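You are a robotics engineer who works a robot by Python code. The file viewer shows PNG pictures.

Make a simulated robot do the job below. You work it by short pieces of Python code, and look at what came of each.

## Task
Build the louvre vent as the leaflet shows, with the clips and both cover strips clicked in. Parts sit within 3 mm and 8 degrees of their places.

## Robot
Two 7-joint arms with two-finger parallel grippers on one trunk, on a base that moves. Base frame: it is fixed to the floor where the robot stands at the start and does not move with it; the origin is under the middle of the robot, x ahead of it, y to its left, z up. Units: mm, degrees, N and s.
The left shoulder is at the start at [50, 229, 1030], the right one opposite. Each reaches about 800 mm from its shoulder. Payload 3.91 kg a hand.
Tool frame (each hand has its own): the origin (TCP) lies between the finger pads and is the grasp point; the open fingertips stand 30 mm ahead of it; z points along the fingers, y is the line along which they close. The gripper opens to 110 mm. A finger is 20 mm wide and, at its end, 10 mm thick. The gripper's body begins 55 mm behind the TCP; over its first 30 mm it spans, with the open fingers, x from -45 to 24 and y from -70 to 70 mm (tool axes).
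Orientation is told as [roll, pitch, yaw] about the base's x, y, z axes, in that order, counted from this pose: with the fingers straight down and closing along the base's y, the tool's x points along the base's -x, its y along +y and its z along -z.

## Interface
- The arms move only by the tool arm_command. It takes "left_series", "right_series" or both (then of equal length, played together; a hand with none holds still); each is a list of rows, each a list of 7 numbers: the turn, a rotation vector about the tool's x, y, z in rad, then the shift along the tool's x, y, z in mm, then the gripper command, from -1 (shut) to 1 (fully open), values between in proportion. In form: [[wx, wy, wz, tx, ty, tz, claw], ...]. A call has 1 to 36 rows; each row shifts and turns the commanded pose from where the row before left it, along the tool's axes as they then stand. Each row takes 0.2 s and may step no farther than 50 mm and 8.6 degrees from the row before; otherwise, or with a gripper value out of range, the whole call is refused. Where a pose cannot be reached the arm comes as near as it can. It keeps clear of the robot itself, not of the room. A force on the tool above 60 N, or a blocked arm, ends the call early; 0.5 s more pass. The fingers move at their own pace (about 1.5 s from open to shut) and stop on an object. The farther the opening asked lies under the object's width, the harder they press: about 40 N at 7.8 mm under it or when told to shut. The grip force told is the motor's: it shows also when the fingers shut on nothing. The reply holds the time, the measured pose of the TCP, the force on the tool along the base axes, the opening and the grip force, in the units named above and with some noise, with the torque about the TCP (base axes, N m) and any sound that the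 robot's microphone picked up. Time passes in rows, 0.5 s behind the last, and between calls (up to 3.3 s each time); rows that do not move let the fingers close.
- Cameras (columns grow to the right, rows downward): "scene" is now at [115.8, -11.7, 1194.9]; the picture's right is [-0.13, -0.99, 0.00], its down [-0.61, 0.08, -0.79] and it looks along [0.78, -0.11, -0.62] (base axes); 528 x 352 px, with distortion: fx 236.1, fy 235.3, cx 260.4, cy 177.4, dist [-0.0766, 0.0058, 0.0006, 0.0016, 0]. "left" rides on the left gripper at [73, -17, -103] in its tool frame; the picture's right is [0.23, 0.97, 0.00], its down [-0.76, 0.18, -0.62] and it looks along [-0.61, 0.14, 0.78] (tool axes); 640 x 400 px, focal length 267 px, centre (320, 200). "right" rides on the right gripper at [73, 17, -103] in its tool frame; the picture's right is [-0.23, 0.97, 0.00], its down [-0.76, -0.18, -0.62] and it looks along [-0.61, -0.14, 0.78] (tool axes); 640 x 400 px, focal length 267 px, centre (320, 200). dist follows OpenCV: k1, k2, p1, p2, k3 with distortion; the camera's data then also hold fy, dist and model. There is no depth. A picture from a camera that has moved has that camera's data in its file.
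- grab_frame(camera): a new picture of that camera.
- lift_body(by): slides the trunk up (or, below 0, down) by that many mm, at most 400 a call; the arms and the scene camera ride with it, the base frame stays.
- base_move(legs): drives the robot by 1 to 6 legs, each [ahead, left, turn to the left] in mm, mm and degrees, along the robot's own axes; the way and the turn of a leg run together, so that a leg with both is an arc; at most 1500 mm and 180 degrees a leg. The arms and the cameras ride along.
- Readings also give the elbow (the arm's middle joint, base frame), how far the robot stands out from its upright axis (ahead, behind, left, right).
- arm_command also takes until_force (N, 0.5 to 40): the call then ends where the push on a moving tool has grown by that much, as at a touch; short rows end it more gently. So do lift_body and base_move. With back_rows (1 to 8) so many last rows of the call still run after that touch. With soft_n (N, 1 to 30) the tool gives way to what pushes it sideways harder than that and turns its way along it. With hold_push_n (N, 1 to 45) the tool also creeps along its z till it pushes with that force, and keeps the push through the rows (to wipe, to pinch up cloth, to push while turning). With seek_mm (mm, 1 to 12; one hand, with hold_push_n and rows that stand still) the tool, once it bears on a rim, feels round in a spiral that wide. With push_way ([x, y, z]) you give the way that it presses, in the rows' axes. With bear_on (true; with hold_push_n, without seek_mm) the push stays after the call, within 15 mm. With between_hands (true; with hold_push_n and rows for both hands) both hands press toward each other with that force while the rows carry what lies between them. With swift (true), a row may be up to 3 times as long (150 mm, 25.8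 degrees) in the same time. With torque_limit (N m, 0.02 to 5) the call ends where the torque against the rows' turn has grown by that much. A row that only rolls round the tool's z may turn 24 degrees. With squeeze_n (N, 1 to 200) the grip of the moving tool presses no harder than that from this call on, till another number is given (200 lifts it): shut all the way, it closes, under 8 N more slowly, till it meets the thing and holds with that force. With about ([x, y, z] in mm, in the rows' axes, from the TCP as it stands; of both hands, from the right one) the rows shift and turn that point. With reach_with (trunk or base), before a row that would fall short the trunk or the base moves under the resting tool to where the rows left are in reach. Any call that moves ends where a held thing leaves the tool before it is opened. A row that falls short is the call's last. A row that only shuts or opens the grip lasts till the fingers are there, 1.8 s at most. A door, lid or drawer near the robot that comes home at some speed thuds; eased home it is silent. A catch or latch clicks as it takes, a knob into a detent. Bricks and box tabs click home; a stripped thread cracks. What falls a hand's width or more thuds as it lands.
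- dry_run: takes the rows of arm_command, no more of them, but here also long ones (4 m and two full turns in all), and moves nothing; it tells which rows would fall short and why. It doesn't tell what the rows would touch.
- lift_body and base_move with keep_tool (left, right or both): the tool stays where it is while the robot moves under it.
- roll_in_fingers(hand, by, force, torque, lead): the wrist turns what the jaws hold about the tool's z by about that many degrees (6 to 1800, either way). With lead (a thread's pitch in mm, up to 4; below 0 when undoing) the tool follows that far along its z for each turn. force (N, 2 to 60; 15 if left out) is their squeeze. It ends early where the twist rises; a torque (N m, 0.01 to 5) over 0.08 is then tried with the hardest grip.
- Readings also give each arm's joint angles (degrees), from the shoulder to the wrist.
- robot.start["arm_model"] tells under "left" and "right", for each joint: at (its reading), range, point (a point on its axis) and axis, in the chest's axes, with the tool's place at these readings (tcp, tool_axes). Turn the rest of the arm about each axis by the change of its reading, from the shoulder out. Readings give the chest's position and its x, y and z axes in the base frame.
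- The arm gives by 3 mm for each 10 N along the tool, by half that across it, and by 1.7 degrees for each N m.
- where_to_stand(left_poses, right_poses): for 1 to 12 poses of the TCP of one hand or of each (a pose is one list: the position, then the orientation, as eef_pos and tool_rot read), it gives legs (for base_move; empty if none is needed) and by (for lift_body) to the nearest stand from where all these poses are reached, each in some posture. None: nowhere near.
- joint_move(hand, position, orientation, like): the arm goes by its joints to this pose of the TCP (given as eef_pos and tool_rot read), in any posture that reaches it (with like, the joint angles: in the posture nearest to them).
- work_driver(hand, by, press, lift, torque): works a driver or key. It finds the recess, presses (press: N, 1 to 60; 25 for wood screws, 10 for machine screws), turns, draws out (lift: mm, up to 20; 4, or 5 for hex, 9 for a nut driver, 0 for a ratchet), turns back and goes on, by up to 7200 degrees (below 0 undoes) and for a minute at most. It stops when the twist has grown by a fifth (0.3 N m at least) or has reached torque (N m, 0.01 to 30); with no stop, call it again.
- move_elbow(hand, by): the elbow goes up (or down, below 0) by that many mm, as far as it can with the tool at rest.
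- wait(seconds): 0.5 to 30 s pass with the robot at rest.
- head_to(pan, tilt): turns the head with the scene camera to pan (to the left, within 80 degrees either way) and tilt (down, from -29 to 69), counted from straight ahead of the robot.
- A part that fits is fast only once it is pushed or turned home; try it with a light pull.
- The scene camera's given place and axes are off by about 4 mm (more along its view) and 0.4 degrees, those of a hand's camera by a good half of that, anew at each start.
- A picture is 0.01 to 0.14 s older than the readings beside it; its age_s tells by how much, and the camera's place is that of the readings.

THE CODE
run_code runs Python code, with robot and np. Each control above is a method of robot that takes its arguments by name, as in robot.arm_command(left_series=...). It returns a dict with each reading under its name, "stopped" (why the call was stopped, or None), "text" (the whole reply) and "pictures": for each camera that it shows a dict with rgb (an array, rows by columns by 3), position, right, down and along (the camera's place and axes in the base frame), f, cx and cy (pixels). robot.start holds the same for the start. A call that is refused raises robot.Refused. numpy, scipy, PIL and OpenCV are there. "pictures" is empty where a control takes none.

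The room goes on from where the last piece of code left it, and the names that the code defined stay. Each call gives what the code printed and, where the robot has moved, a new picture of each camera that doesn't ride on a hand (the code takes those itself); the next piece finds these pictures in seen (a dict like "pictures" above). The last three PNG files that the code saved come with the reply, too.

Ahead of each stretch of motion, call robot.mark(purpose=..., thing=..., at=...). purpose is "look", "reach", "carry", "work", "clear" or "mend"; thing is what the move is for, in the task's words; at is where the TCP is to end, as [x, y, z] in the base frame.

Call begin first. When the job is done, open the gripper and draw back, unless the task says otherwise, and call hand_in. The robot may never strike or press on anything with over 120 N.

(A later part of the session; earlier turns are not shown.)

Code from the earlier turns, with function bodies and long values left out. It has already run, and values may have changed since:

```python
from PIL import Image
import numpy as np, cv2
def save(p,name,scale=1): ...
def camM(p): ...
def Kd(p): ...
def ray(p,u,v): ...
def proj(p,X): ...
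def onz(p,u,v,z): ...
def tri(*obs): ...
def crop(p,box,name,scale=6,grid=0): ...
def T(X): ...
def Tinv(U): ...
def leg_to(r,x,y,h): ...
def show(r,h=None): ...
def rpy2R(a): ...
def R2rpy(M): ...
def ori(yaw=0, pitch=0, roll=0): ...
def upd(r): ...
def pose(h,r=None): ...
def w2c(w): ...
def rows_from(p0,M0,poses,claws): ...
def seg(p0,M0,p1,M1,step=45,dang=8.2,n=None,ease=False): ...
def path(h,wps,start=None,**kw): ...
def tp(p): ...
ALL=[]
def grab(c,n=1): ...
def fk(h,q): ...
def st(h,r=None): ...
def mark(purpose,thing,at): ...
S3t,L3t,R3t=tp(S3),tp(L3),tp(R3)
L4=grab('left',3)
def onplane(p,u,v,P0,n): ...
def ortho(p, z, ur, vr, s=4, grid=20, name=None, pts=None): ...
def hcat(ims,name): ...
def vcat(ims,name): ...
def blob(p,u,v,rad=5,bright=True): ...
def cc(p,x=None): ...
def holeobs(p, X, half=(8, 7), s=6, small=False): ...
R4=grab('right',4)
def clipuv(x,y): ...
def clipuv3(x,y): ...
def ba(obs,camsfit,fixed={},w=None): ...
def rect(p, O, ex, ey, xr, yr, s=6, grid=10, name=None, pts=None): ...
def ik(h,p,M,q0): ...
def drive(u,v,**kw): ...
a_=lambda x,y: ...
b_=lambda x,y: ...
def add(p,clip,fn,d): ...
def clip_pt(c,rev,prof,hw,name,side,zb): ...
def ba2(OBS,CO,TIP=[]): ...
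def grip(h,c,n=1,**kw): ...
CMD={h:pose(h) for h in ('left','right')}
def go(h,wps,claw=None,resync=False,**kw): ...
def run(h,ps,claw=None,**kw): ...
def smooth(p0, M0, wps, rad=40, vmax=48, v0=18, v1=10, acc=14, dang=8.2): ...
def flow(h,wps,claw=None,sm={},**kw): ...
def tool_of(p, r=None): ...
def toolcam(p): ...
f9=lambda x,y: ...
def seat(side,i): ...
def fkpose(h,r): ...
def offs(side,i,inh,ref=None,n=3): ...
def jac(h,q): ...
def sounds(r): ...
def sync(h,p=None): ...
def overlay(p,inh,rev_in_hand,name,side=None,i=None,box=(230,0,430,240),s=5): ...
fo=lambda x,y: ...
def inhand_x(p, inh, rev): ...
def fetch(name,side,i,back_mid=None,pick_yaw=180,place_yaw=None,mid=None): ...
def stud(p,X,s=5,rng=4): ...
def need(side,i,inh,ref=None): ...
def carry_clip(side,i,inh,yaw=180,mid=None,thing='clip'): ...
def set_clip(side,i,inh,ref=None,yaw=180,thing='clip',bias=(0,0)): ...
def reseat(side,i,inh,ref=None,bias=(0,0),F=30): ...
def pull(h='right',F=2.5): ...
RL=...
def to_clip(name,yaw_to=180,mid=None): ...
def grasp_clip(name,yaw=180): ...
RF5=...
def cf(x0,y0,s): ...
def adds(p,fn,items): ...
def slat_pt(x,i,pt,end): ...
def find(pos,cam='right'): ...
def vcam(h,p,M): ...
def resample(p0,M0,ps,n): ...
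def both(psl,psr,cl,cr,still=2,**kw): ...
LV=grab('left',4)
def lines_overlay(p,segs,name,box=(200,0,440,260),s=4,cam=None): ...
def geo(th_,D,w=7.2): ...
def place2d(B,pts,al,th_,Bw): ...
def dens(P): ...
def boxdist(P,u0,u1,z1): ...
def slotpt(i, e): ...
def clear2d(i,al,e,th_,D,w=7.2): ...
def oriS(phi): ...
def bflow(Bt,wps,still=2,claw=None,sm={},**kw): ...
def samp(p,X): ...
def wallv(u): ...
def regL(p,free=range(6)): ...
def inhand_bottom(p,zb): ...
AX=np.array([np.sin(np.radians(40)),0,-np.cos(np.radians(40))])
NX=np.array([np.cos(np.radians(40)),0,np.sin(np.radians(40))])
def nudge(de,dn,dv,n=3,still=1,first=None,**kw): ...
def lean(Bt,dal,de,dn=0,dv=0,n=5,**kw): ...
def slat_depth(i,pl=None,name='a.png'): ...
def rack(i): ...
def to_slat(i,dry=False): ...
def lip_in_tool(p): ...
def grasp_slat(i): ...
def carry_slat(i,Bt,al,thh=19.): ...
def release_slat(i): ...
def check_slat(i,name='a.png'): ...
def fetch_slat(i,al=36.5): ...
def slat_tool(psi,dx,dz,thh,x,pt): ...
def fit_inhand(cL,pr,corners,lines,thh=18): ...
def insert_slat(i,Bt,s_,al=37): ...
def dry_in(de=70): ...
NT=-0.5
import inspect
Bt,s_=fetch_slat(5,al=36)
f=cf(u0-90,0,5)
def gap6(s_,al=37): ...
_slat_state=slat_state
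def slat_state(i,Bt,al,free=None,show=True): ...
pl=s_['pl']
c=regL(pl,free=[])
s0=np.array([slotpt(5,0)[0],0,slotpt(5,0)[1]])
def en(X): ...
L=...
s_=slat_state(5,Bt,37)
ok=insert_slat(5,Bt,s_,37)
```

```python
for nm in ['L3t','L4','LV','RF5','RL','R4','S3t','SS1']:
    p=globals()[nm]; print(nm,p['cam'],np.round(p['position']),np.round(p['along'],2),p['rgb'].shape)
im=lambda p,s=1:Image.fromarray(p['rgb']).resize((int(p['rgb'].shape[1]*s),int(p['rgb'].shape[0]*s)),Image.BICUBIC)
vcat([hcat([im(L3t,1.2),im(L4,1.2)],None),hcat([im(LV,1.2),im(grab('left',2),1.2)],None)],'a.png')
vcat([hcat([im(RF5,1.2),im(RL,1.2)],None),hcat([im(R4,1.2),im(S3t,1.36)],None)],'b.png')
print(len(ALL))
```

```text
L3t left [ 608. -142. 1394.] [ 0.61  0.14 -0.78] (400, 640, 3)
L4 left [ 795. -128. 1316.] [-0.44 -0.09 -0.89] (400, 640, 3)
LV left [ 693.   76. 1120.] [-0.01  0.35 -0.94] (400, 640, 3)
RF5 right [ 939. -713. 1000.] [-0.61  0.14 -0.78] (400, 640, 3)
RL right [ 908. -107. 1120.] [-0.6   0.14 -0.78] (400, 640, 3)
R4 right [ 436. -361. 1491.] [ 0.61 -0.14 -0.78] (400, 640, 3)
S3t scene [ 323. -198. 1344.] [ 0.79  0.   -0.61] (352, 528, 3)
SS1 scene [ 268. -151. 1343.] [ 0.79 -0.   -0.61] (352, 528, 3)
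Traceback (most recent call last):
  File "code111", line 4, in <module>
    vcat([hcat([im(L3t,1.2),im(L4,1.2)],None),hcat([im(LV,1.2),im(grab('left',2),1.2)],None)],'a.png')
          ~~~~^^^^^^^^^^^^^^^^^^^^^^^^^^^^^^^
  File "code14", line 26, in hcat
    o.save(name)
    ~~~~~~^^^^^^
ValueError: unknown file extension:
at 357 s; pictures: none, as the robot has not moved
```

```python
def mont(ims,nc,name):
    w=max(i.width for i in ims);h=max(i.height for i in ims); nr=-(-len(ims)//nc)
    o=Image.new('RGB',(w*nc,h*nr))
    for k,i in enumerate(ims): o.paste(i,((k%nc)*w,(k//nc)*h))
    o.save(name)
mont([im(L3t,1.2),im(L4,1.2),im(LV,1.2),im(grab('left',2),1.2)],2,'a.png')
mont([im(RF5,1.2),im(RL,1.2),im(R4,1.2),im(S3t,1.36)],2,'b.png')
print(len(ALL))
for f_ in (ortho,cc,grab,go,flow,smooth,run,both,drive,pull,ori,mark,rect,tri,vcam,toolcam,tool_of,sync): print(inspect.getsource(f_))
```

```text
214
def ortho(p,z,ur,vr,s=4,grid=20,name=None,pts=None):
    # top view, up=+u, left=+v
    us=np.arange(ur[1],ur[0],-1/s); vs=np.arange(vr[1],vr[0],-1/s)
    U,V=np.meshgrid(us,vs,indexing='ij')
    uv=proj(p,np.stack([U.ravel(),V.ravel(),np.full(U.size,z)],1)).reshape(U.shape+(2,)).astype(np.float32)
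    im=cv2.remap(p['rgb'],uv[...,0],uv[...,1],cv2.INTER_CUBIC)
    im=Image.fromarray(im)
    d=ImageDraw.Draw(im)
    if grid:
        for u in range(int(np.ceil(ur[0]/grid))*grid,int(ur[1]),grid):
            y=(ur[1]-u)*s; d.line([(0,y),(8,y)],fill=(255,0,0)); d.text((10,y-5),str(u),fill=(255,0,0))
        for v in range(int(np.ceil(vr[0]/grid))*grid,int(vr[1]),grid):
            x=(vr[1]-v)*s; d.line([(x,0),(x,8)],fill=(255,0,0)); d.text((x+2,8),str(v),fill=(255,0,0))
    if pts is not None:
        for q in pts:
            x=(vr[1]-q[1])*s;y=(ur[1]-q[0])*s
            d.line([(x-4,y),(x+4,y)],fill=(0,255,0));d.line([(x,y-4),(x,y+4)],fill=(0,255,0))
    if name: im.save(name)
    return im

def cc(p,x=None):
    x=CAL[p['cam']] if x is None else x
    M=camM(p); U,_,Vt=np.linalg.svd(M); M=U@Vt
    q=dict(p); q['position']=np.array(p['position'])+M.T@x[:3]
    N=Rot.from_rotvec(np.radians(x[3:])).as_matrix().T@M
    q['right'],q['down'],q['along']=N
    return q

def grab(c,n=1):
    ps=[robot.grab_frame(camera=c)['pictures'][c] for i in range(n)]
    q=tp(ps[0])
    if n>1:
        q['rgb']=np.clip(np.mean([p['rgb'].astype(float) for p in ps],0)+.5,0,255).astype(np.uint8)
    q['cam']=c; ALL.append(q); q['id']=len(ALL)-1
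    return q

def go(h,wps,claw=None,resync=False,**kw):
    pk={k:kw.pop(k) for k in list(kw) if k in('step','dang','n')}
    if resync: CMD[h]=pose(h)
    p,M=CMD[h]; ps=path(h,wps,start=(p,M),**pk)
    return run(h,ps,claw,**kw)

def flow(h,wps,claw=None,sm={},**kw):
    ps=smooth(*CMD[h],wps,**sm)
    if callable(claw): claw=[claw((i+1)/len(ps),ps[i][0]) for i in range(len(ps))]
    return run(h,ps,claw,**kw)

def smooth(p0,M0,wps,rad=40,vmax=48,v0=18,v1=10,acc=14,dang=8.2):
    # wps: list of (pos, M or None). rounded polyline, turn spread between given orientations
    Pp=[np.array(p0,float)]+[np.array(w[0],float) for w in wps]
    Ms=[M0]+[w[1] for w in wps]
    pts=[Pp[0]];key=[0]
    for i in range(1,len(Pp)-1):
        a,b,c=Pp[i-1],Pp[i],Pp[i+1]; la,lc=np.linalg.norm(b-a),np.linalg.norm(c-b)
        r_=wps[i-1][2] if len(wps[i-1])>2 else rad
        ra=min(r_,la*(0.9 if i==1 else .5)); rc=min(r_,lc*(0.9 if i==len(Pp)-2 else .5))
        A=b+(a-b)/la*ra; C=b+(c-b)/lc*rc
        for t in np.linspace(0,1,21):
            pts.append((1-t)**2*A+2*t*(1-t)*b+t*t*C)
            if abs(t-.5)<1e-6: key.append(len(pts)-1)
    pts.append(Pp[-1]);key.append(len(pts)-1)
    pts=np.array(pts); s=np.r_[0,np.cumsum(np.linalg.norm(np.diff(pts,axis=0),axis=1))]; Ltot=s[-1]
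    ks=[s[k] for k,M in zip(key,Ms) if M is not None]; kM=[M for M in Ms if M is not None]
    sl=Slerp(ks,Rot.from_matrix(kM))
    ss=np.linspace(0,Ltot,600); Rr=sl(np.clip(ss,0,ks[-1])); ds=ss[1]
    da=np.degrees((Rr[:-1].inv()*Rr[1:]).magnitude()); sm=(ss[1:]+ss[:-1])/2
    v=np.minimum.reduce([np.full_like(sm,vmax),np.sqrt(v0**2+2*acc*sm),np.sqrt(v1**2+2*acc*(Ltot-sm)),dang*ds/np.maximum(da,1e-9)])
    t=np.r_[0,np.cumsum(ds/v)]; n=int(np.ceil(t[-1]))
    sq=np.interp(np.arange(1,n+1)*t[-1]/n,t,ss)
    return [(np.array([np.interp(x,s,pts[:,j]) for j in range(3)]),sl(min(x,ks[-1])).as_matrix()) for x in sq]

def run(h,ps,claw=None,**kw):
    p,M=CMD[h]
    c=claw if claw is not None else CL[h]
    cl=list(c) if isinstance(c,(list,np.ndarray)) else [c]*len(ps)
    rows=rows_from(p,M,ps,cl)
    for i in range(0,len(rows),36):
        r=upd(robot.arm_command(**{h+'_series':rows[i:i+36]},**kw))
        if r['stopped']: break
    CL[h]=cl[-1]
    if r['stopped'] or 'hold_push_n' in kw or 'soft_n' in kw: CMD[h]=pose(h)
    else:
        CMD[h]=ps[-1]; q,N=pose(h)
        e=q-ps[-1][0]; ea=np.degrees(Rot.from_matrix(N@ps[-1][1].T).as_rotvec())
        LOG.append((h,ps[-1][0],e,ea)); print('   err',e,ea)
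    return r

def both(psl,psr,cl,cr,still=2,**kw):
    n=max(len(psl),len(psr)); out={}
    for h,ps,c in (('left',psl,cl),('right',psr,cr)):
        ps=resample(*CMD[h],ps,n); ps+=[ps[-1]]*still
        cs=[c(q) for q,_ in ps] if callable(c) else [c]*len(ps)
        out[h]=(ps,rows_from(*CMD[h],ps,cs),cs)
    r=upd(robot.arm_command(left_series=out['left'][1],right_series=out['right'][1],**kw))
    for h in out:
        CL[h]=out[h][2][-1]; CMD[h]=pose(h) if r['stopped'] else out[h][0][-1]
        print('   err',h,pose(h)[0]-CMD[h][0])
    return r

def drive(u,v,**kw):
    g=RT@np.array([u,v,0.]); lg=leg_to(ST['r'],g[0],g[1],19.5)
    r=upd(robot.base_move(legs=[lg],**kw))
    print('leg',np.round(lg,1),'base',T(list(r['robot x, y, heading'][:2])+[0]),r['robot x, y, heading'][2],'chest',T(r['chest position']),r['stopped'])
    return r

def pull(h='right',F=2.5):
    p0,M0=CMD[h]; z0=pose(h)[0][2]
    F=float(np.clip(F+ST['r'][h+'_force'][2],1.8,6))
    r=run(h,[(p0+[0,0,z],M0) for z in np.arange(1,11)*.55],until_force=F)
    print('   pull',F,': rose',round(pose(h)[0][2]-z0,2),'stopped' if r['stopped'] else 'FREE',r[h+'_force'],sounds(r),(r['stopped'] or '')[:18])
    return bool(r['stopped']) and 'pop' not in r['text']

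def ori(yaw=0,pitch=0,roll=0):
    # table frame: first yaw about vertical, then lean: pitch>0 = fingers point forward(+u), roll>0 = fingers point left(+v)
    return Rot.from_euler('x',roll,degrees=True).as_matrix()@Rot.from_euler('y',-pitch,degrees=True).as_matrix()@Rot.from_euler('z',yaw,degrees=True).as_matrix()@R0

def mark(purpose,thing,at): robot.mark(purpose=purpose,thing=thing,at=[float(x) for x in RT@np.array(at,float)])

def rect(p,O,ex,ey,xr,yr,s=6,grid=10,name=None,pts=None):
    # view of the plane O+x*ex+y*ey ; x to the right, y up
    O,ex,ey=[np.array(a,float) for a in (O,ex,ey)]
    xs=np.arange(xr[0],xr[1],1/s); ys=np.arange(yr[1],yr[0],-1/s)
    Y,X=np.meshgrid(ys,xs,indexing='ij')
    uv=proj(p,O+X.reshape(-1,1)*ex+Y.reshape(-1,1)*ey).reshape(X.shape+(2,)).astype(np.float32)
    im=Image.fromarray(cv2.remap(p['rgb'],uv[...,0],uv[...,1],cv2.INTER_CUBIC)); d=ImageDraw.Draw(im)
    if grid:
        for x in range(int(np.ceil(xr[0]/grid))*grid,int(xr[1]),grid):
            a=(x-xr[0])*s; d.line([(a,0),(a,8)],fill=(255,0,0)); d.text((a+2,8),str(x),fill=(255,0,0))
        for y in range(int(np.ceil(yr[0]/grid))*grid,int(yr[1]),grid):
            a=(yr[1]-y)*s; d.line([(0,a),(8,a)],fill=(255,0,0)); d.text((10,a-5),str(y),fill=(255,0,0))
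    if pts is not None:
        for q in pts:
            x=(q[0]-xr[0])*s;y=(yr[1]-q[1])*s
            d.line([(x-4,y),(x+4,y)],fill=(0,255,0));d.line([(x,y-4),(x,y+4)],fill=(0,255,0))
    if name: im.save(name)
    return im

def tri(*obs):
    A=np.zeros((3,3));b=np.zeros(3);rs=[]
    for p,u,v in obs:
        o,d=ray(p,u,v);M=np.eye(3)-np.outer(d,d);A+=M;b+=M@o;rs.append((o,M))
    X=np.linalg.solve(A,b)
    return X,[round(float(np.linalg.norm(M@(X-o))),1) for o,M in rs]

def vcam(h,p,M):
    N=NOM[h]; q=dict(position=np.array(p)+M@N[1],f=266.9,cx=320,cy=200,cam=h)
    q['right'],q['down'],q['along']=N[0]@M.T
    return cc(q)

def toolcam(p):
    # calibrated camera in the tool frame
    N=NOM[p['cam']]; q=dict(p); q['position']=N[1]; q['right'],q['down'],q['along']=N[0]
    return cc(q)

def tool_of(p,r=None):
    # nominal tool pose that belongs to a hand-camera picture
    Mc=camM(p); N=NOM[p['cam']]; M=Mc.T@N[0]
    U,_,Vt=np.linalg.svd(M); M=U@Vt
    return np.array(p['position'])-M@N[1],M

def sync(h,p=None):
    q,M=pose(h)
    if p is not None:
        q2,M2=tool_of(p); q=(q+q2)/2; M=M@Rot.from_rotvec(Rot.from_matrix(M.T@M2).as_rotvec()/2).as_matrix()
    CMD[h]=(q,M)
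at 357 s; pictures: a.png, b.png
```

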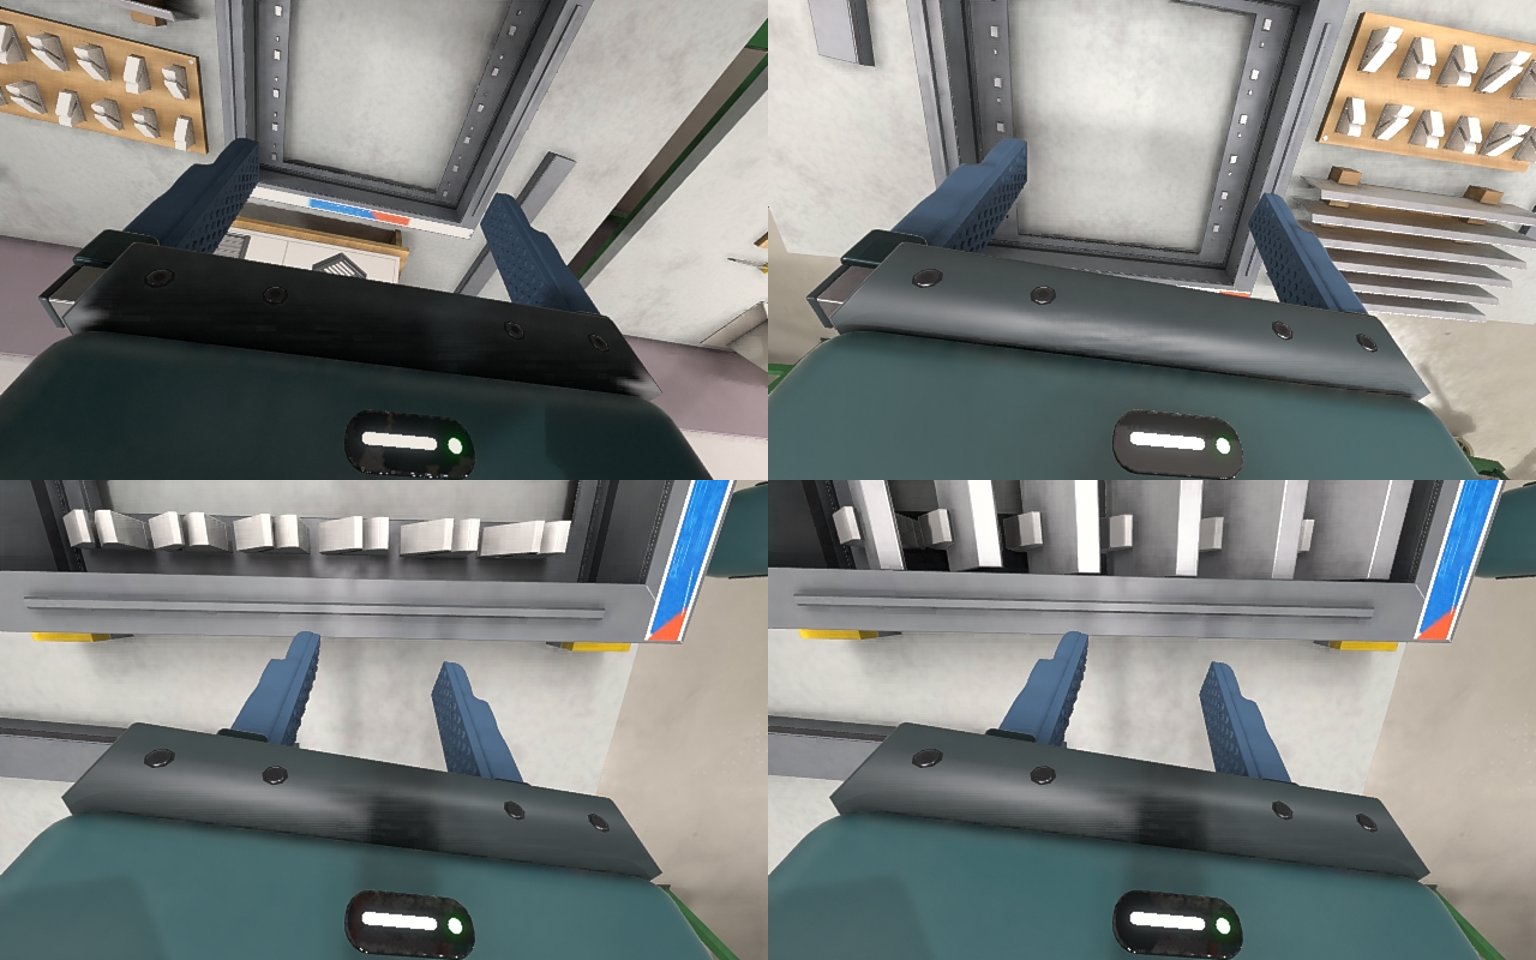

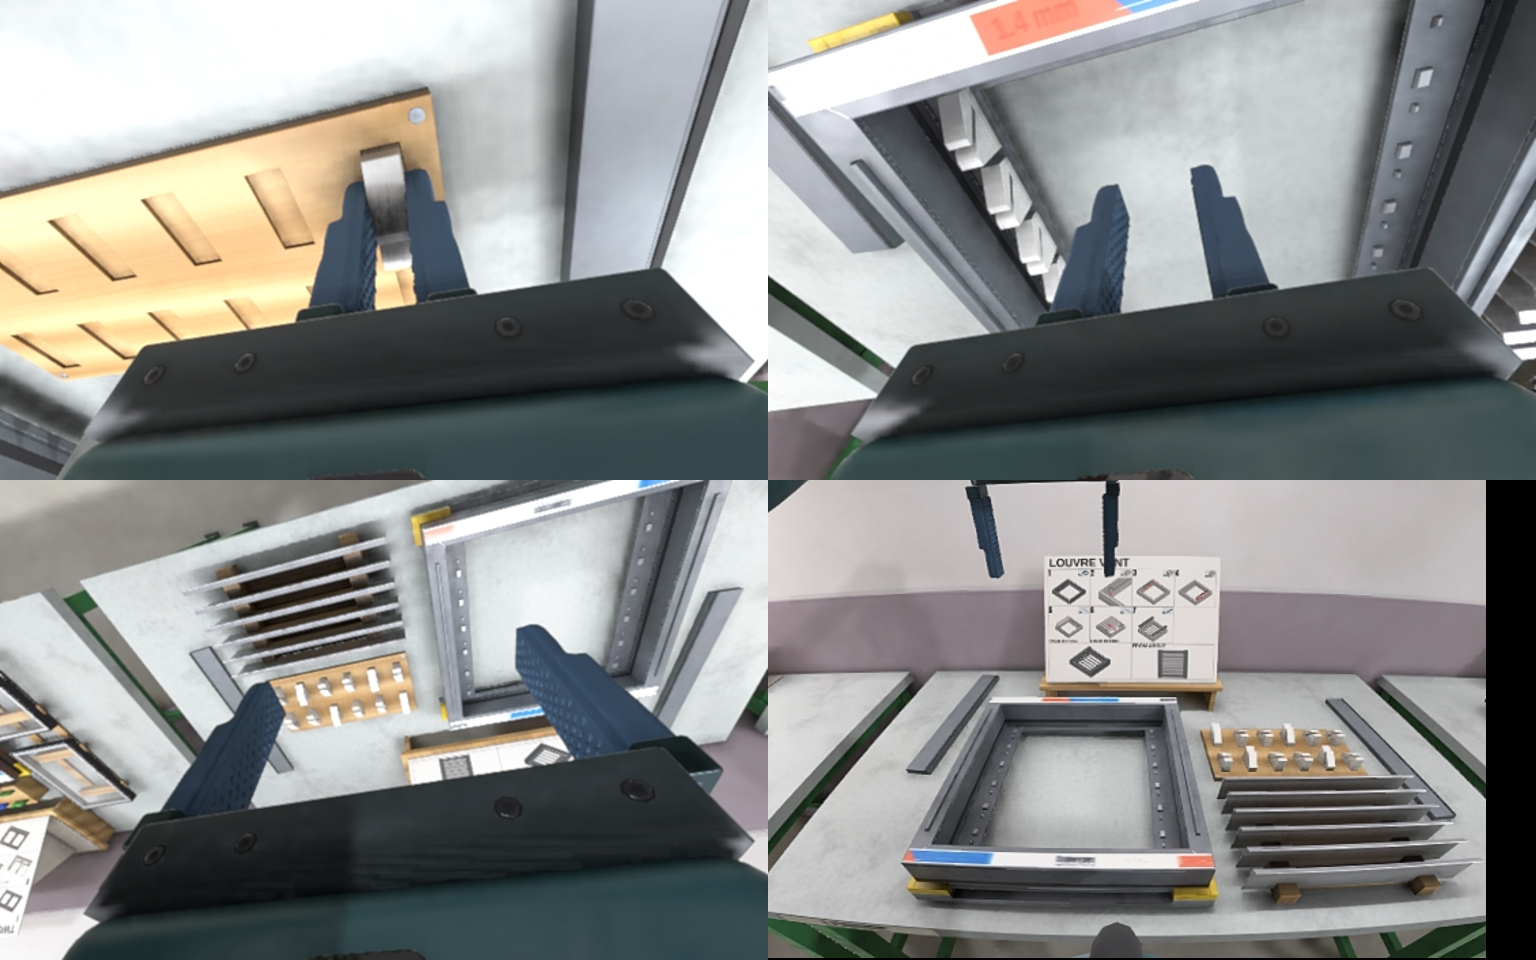

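```python
pr=grab('right',6)
Image.fromarray(pr['rgb']).rotate(90,expand=True).resize((1000,1600),Image.LANCZOS).crop((0,0,1000,700)).resize((1500,1050),Image.LANCZOS).save('a.png')
z=lambda p,b,s:Image.fromarray(p['rgb']).crop(b).resize((int((b[2]-b[0])*s),int((b[3]-b[1])*s)),Image.BICUBIC)
mont([z(L3t,(410,110,500,200),6),z(L4,(10,0,100,90),6),z(RL,(30,140,120,230),6),z(R4,(560,70,640,160),6),z(R4,(140,120,230,210),6),z(R4,(180,180,270,270),6)],3,'b.png')
```

```text
at 357 s; pictures: a.png, b.png
```

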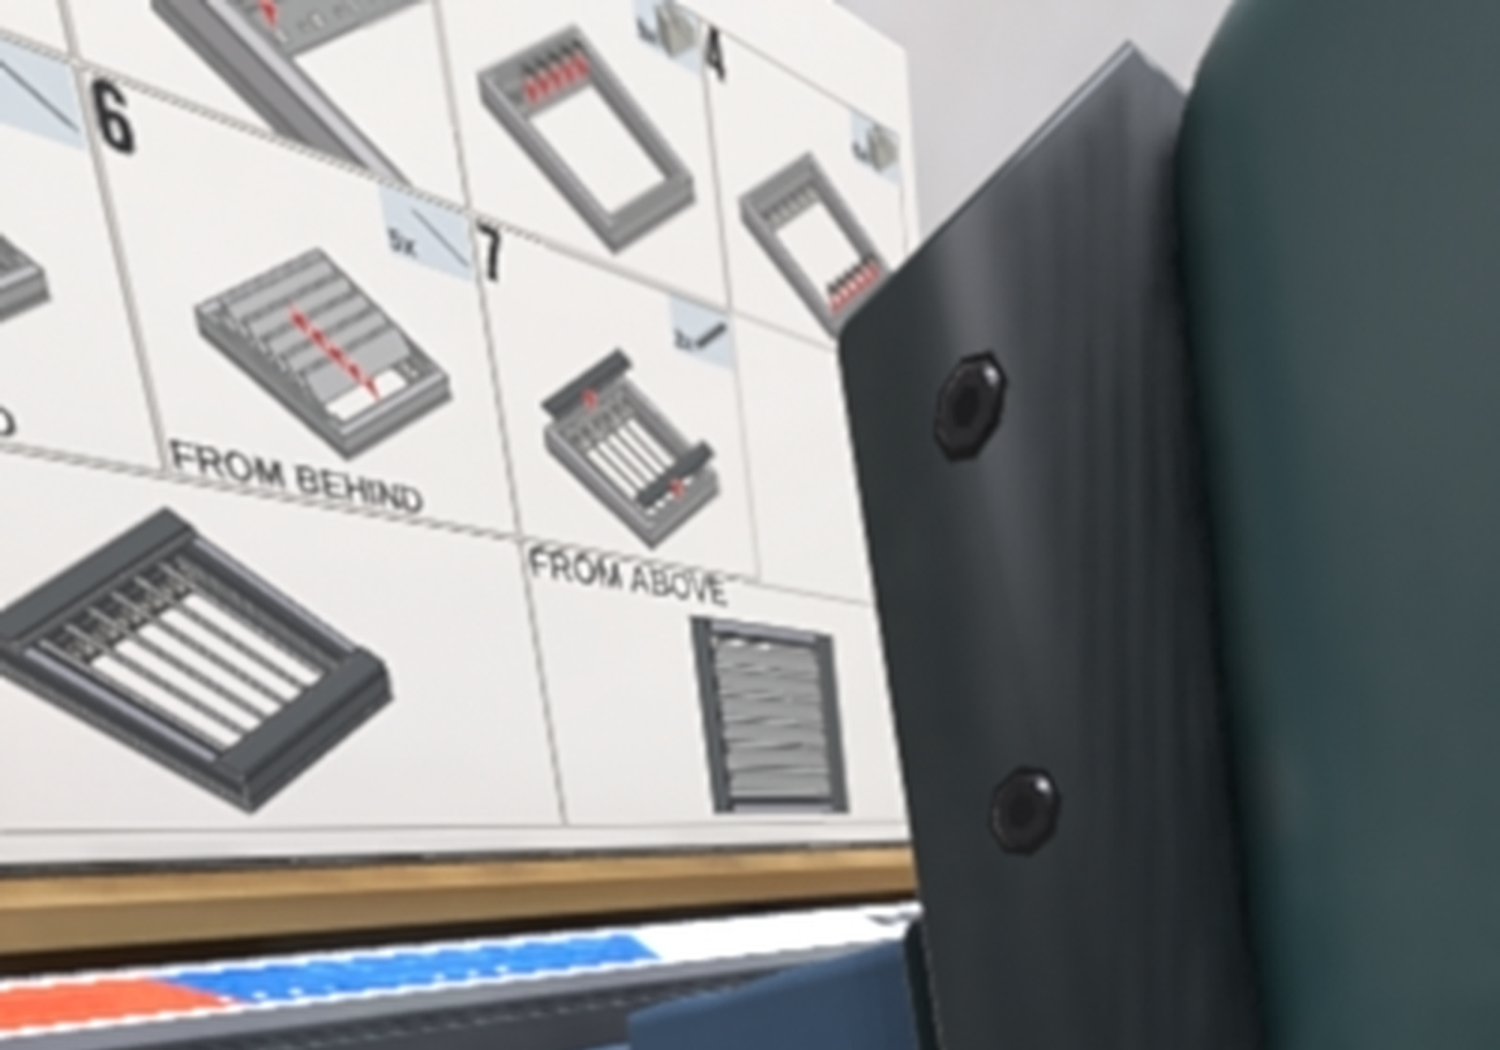

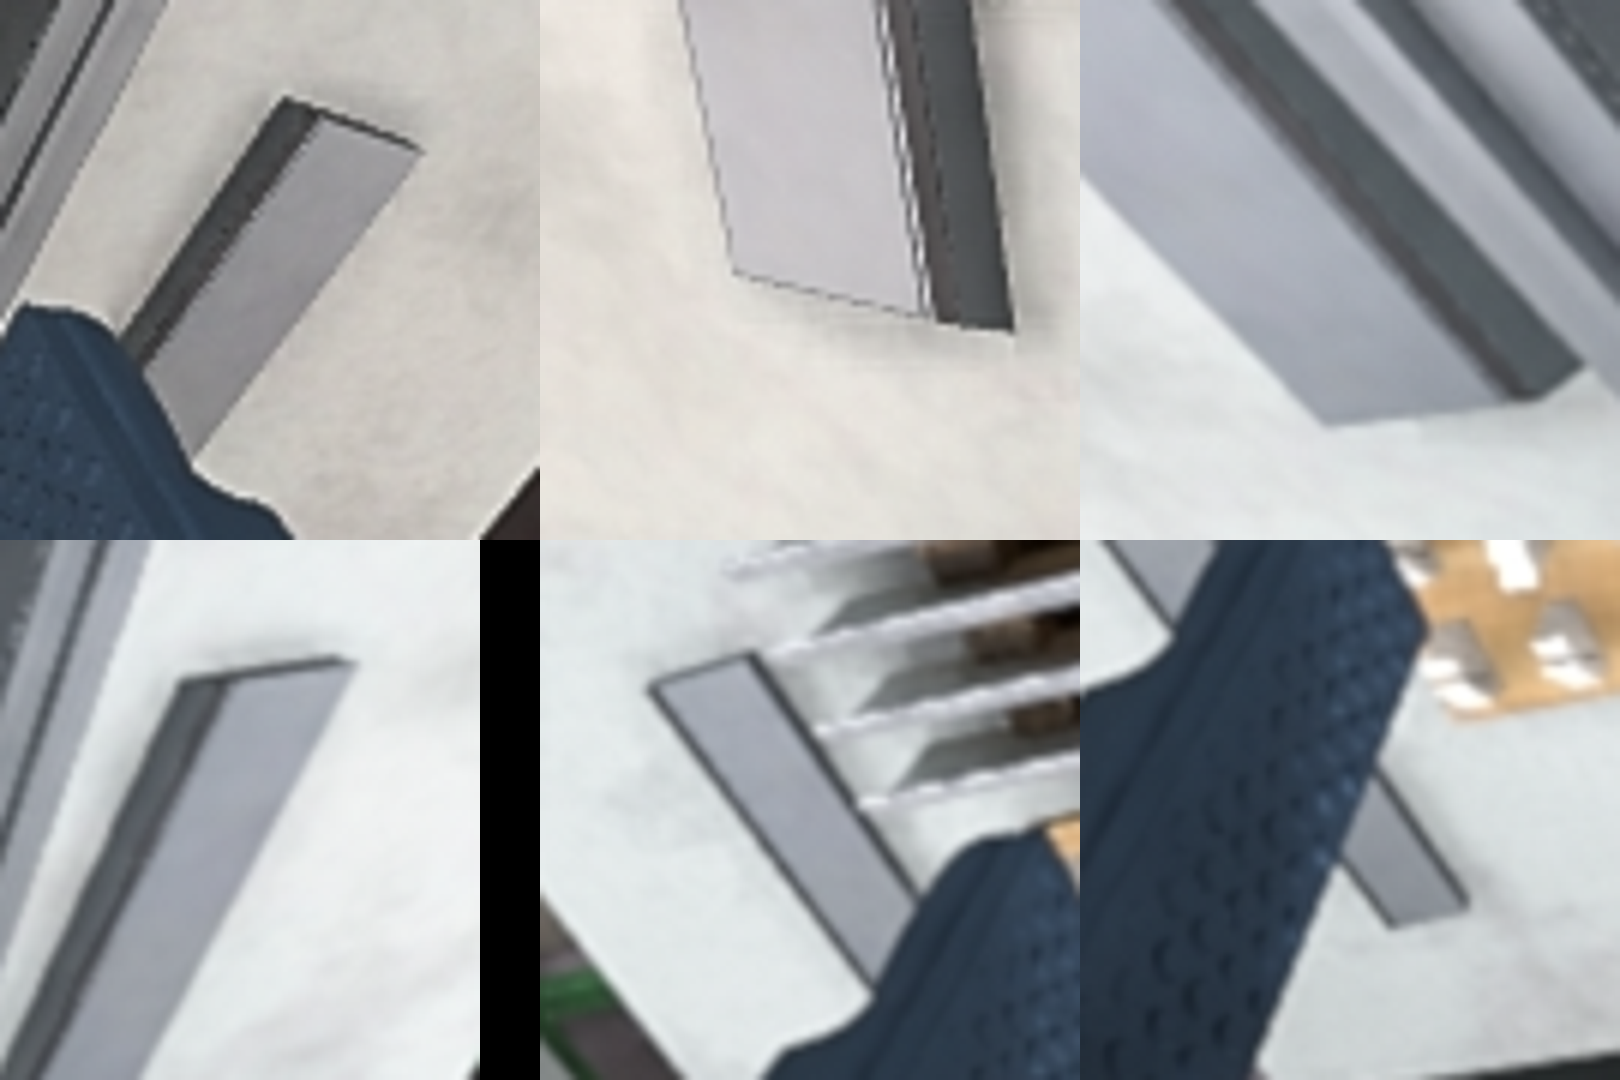

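```python
fa=cf(410,110,6); fb=lambda x,y:cf(10,0,6)(x-540,y); fc=lambda x,y:cf(30,140,6)(x-1080,y); fd=lambda x,y:cf(560,70,6)(x,y-540)
A,B_,C,D=cc(L3t),cc(L4),cc(RL),cc(R4)
print('top outer',tri((A,*fa(422,152)),(B_,*fb(735,272)),(C,*fc(1325,424)),(D,*fd(358,662))))
print('top bevel',tri((A,*fa(322,118)),(B_,*fb(925,316)),(C,*fc(1505,402)),(D,*fd(228,680))))
print('bevel low',tri((B_,*fb(965,324)),(C,*fc(1535,400))))
print('bottom',tri((A,*fa(287,97)),(B_,*fb(1014,332)),(C,*fc(1585,366)),(D,*fd(180,682))))
for nm,p,pts in (('L4',B_,[fb(735,272),fb(918,314),fb(935,318),fb(965,324),fb(1014,332)]),('RL',C,[fc(1325,424),fc(1505,402),fc(1535,400),fc(1585,366)])):
    print(nm,[np.round(onz(p,*q,z),1) for q in pts for z in (850,868)])
# which stored pictures see the strips
def sees(p,X):
    uv=proj(p,np.array(X,float)); d=(np.array(X,float)-p['position'])@p['along']; H,W=p['rgb'].shape[:2]
    return [bool(dd>0 and 0<a<W and 0<b<H) for (a,b),dd in zip(uv,np.atleast_1d(d))]
for p in ALL:
    if p['cam']=='scene': continue
    s=sees(p,[[640,-790,865],[840,-790,865],[1040,-790,865]])
    if any(s) and p['position'][1]<-450: print(p['id'],p['cam'],np.round(p['position']),s,np.round(proj(p,np.array([[640,-790,865],[840,-790,865],[1040,-790,865.]]))).tolist())
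```

```text
top outer (array([768.42, 255.23, 861.19]), [1.4, 1.0, 1.4, 1.9])
top bevel (array([765.09, 212.54, 861.2 ]), [1.2, 1.5, 0.9, 1.1])
bevel low (array([765.23, 202.64, 864.01]), [0.5, 0.5])
bottom (array([764.28, 200.34, 852.85]), [0.3, 0.5, 1.2, 1.3])
L4 [array([768.7, 265.2, 850. ]), array([769.7, 250.1, 868. ]), array([765.4, 224.1, 850. ]), array([766.4, 210.6, 868. ]), array([765. , 220.3, 850. ]), array([766.1, 206.9, 868. ]), array([764.7, 213.4, 850. ]), array([765.8, 200.2, 868. ]), array([764.5, 201.9, 850. ]), array([765.6, 189.2, 868. ])]
RL [array([761.8, 269.1, 850. ]), array([771.7, 243.9, 868. ]), array([758.1, 225.9, 850. ]), array([768.3, 203.5, 868. ]), array([757.1, 219.1, 850. ]), array([767.3, 197.2, 868. ]), array([762.7, 201.8, 850. ]), array([772.6, 181.1, 868. ])]
57 right [ 866. -601. 1000.] [True, False, False] [[610.0, 267.0], [851.0, -75.0], [-1167.0, 2784.0]]
58 right [ 863. -601. 1001.] [True, False, False] [[610.0, 263.0], [855.0, -86.0], [-1101.0, 2709.0]]
70 right [ 861. -712.  999.] [True, False, False] [[466.0, 283.0], [522.0, -4.0], [-292.0, 4200.0]]
71 right [ 863. -713. 1001.] [True, True, False] [[464.0, 283.0], [516.0, 4.0], [-441.0, 5176.0]]
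76 right [ 858. -659. 1000.] [True, False, False] [[538.0, 272.0], [682.0, -56.0], [-659.0, 2994.0]]
77 right [ 863. -658. 1001.] [True, False, False] [[535.0, 273.0], [671.0, -39.0], [-858.0, 3472.0]]
82 right [ 939. -603. 1002.] [True, False, False] [[574.0, 310.0], [705.0, 116.0], [2439.0, -2427.0]]
83 right [ 940. -599. 1004.] [True, False, False] [[576.0, 308.0], [709.0, 116.0], [2348.0, -2256.0]]
94 right [ 941. -659. 1002.] [True, True, False] [[512.0, 318.0], [587.0, 143.0], [1309.0, -1539.0]]
95 right [ 938. -656. 1001.] [True, True, False] [[517.0, 317.0], [597.0, 138.0], [1468.0, -1798.0]]
100 right [ 939. -713. 1000.] [True, True, False] [[459.0, 324.0], [488.0, 160.0], [742.0, -1245.0]]
101 right [ 939. -713. 1000.] [True, True, False] [[458.0, 324.0], [488.0, 160.0], [740.0, -1242.0]]
110 right [ 536. -487. 1079.] [True, True, False] [[452.0, 262.0], [628.0, 234.0], [836.0, 201.0]]
111 right [ 536. -487. 1037.] [True, False, False] [[466.0, 292.0], [665.0, 263.0], [903.0, 229.0]]
112 right [ 537. -487. 1038.] [True, False, False] [[464.0, 290.0], [659.0, 260.0], [891.0, 224.0]]
113 right [ 539. -486. 1127.] [True, True, False] [[435.0, 235.0], [591.0, 209.0], [771.0, 178.0]]
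115 right [ 539. -486. 1127.] [True, True, False] [[435.0, 235.0], [591.0, 209.0], [771.0, 178.0]]
133 right [ 533. -484. 1037.] [True, True, False] [[409.0, 280.0], [538.0, 218.0], [650.0, 164.0]]
134 right [ 533. -484. 1037.] [True, True, False] [[409.0, 280.0], [538.0, 218.0], [650.0, 164.0]]
135 right [ 535. -485. 1036.] [True, True, False] [[407.0, 281.0], [536.0, 218.0], [648.0, 164.0]]
145 right [ 567. -487. 1036.] [True, True, True] [[386.0, 293.0], [519.0, 229.0], [635.0, 174.0]]
146 right [ 570. -487. 1033.] [True, True, True] [[386.0, 296.0], [521.0, 232.0], [638.0, 176.0]]
163 right [ 603. -485. 1034.] [True, True, True] [[359.0, 308.0], [497.0, 242.0], [615.0, 185.0]]
164 right [ 602. -488. 1036.] [True, True, True] [[359.0, 305.0], [497.0, 239.0], [616.0, 182.0]]
178 right [ 633. -487. 1032.] [True, True, True] [[340.0, 319.0], [482.0, 250.0], [605.0, 191.0]]
179 right [ 637. -488. 1034.] [True, True, True] [[336.0, 319.0], [478.0, 250.0], [601.0, 191.0]]
196 right [ 671. -486. 1034.] [True, True, True] [[309.0, 330.0], [455.0, 261.0], [581.0, 201.0]]
197 right [ 673. -487. 1034.] [True, True, True] [[307.0, 331.0], [453.0, 261.0], [579.0, 201.0]]
at 357 s; pictures: none, as the robot has not moved
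```

```python
mont([im(ALL[i],1.2) for i in (71,94,101,196)],2,'a.png')
mont([z(ALL[196],(300,150,640,340),4.5),z(ALL[113],(400,150,640,260),6.3)],1,'b.png')
```

```text
at 357 s; pictures: a.png, b.png
```

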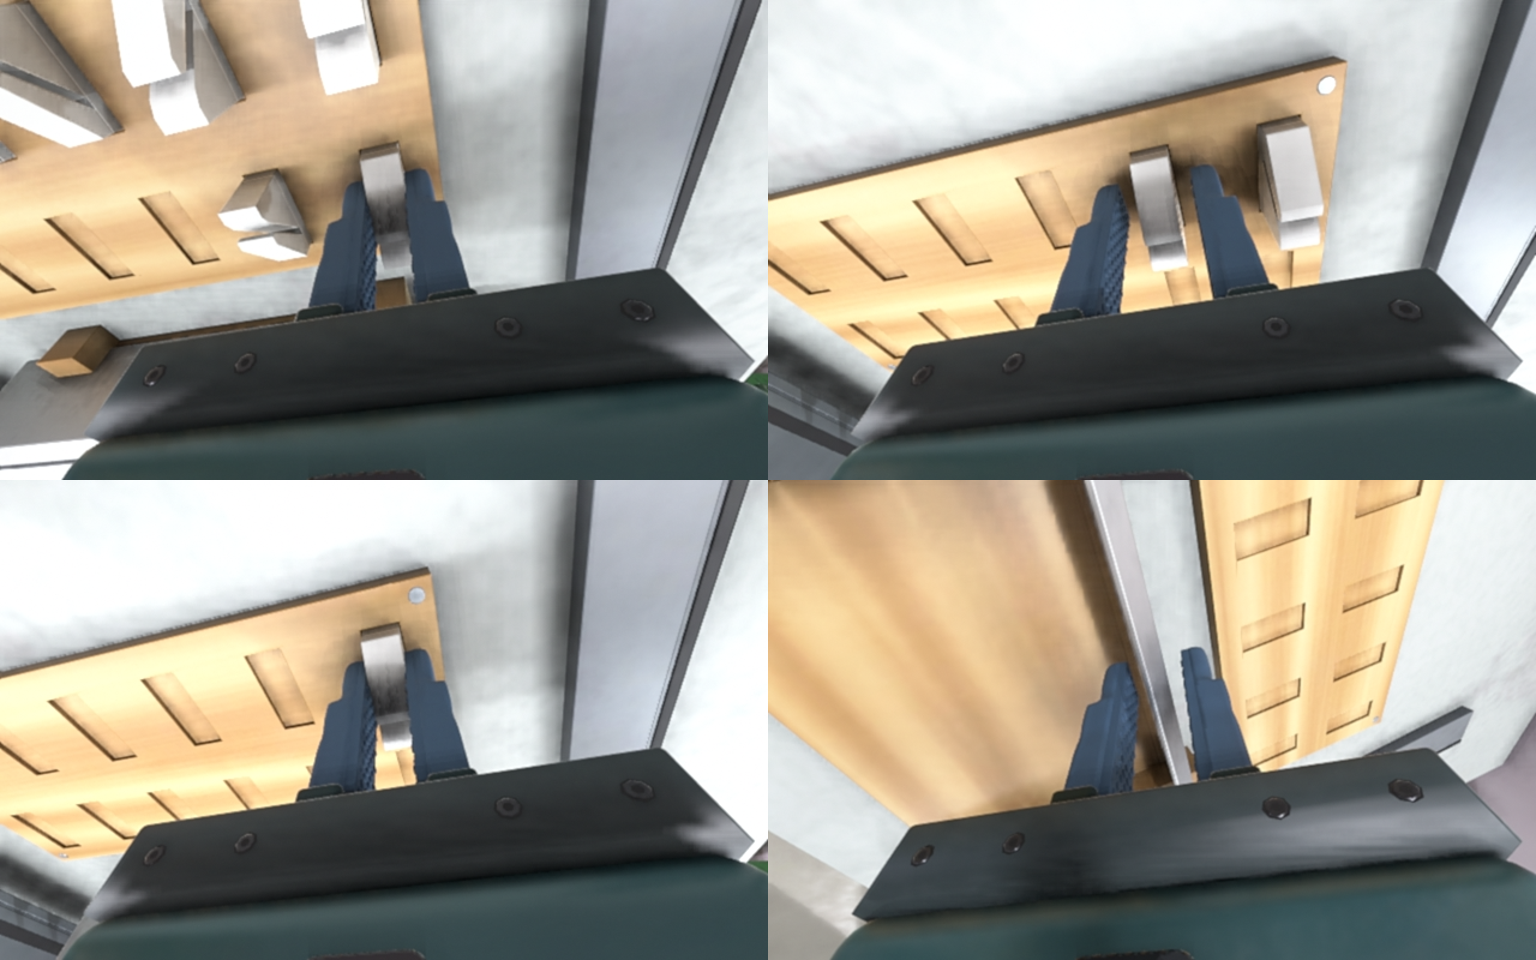

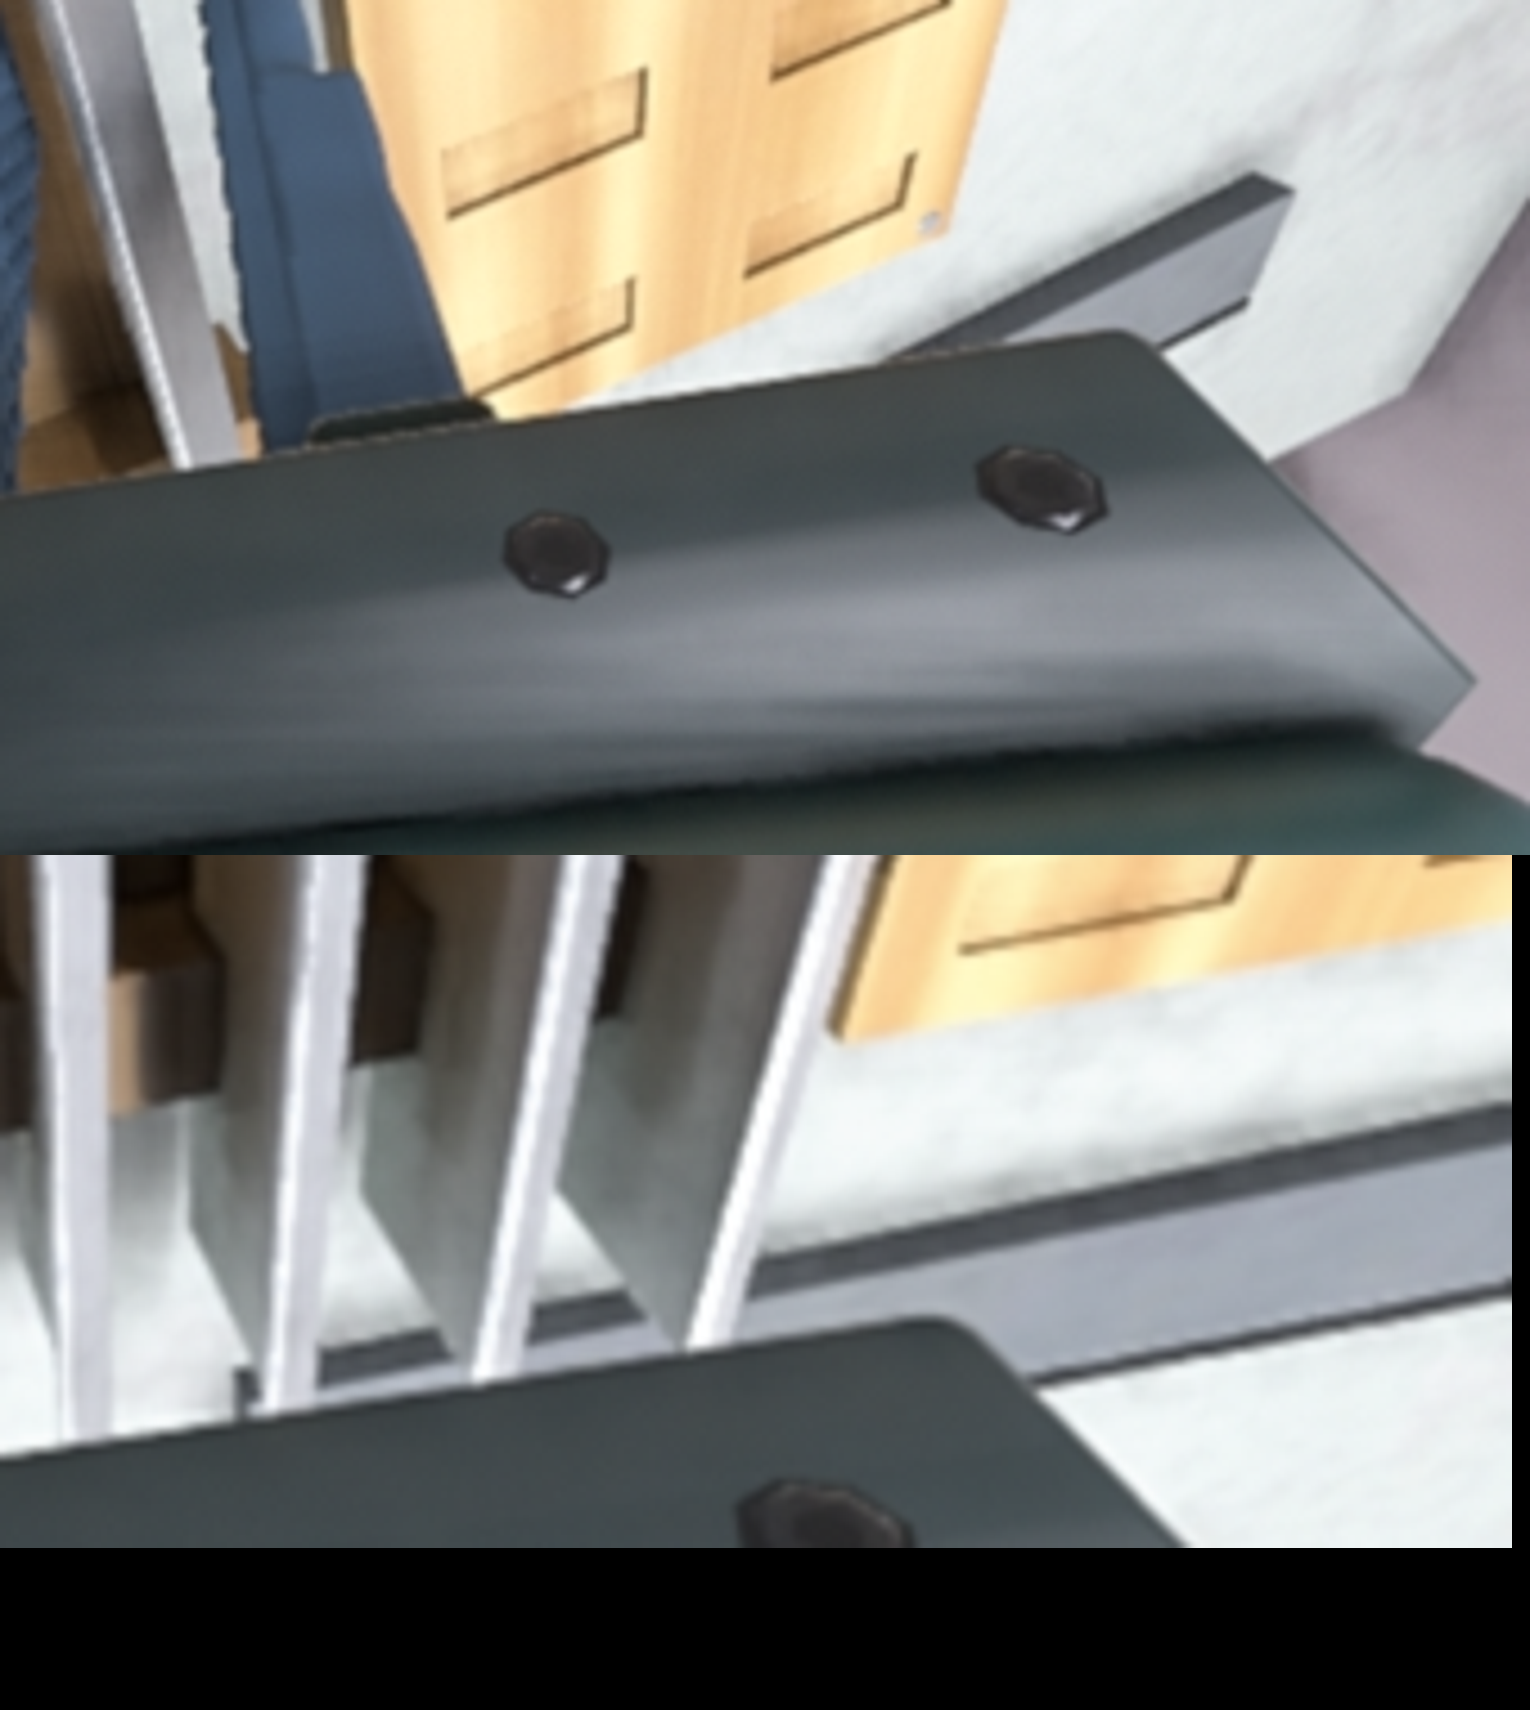

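```python
ims=[]
for i in (71,101,94,113,196):
    c=cc(ALL[i]); print(i,np.round(c['position'],1))
    ims.append(ortho(c,862,(620,1060),(-840,-740),s=2.6,grid=20))
ims.append(ortho(cc(R4),862,(620,1060),(-840,-740),s=2.6,grid=20))
mont(ims,6,'a.png')
ims=[]
for p in (L3t,L4,LV,RL,R4,S3t):
    c=cc(p) if p['cam']!='scene' else p; print(np.round(c['position'],1))
    ims.append(ortho(c,862,(740,1190),(150,280),s=2.1,grid=20))
mont(ims,6,'b.png')
```

```text
71 [ 865.1 -711.   998. ]
101 [ 940.2 -711.5  997.1]
94 [ 942.9 -657.5  999.2]
113 [ 537.7 -484.  1124.3]
196 [ 670.2 -484.4 1030.4]
[ 609.  -139.8 1398.6]
[ 793.  -129.8 1320.5]
[ 690.8   78.4 1123.8]
[ 909.3 -105.5 1117.1]
[ 434.  -363.  1488.2]
[ 322.9 -198.5 1344.3]
at 357 s; pictures: a.png, b.png
```

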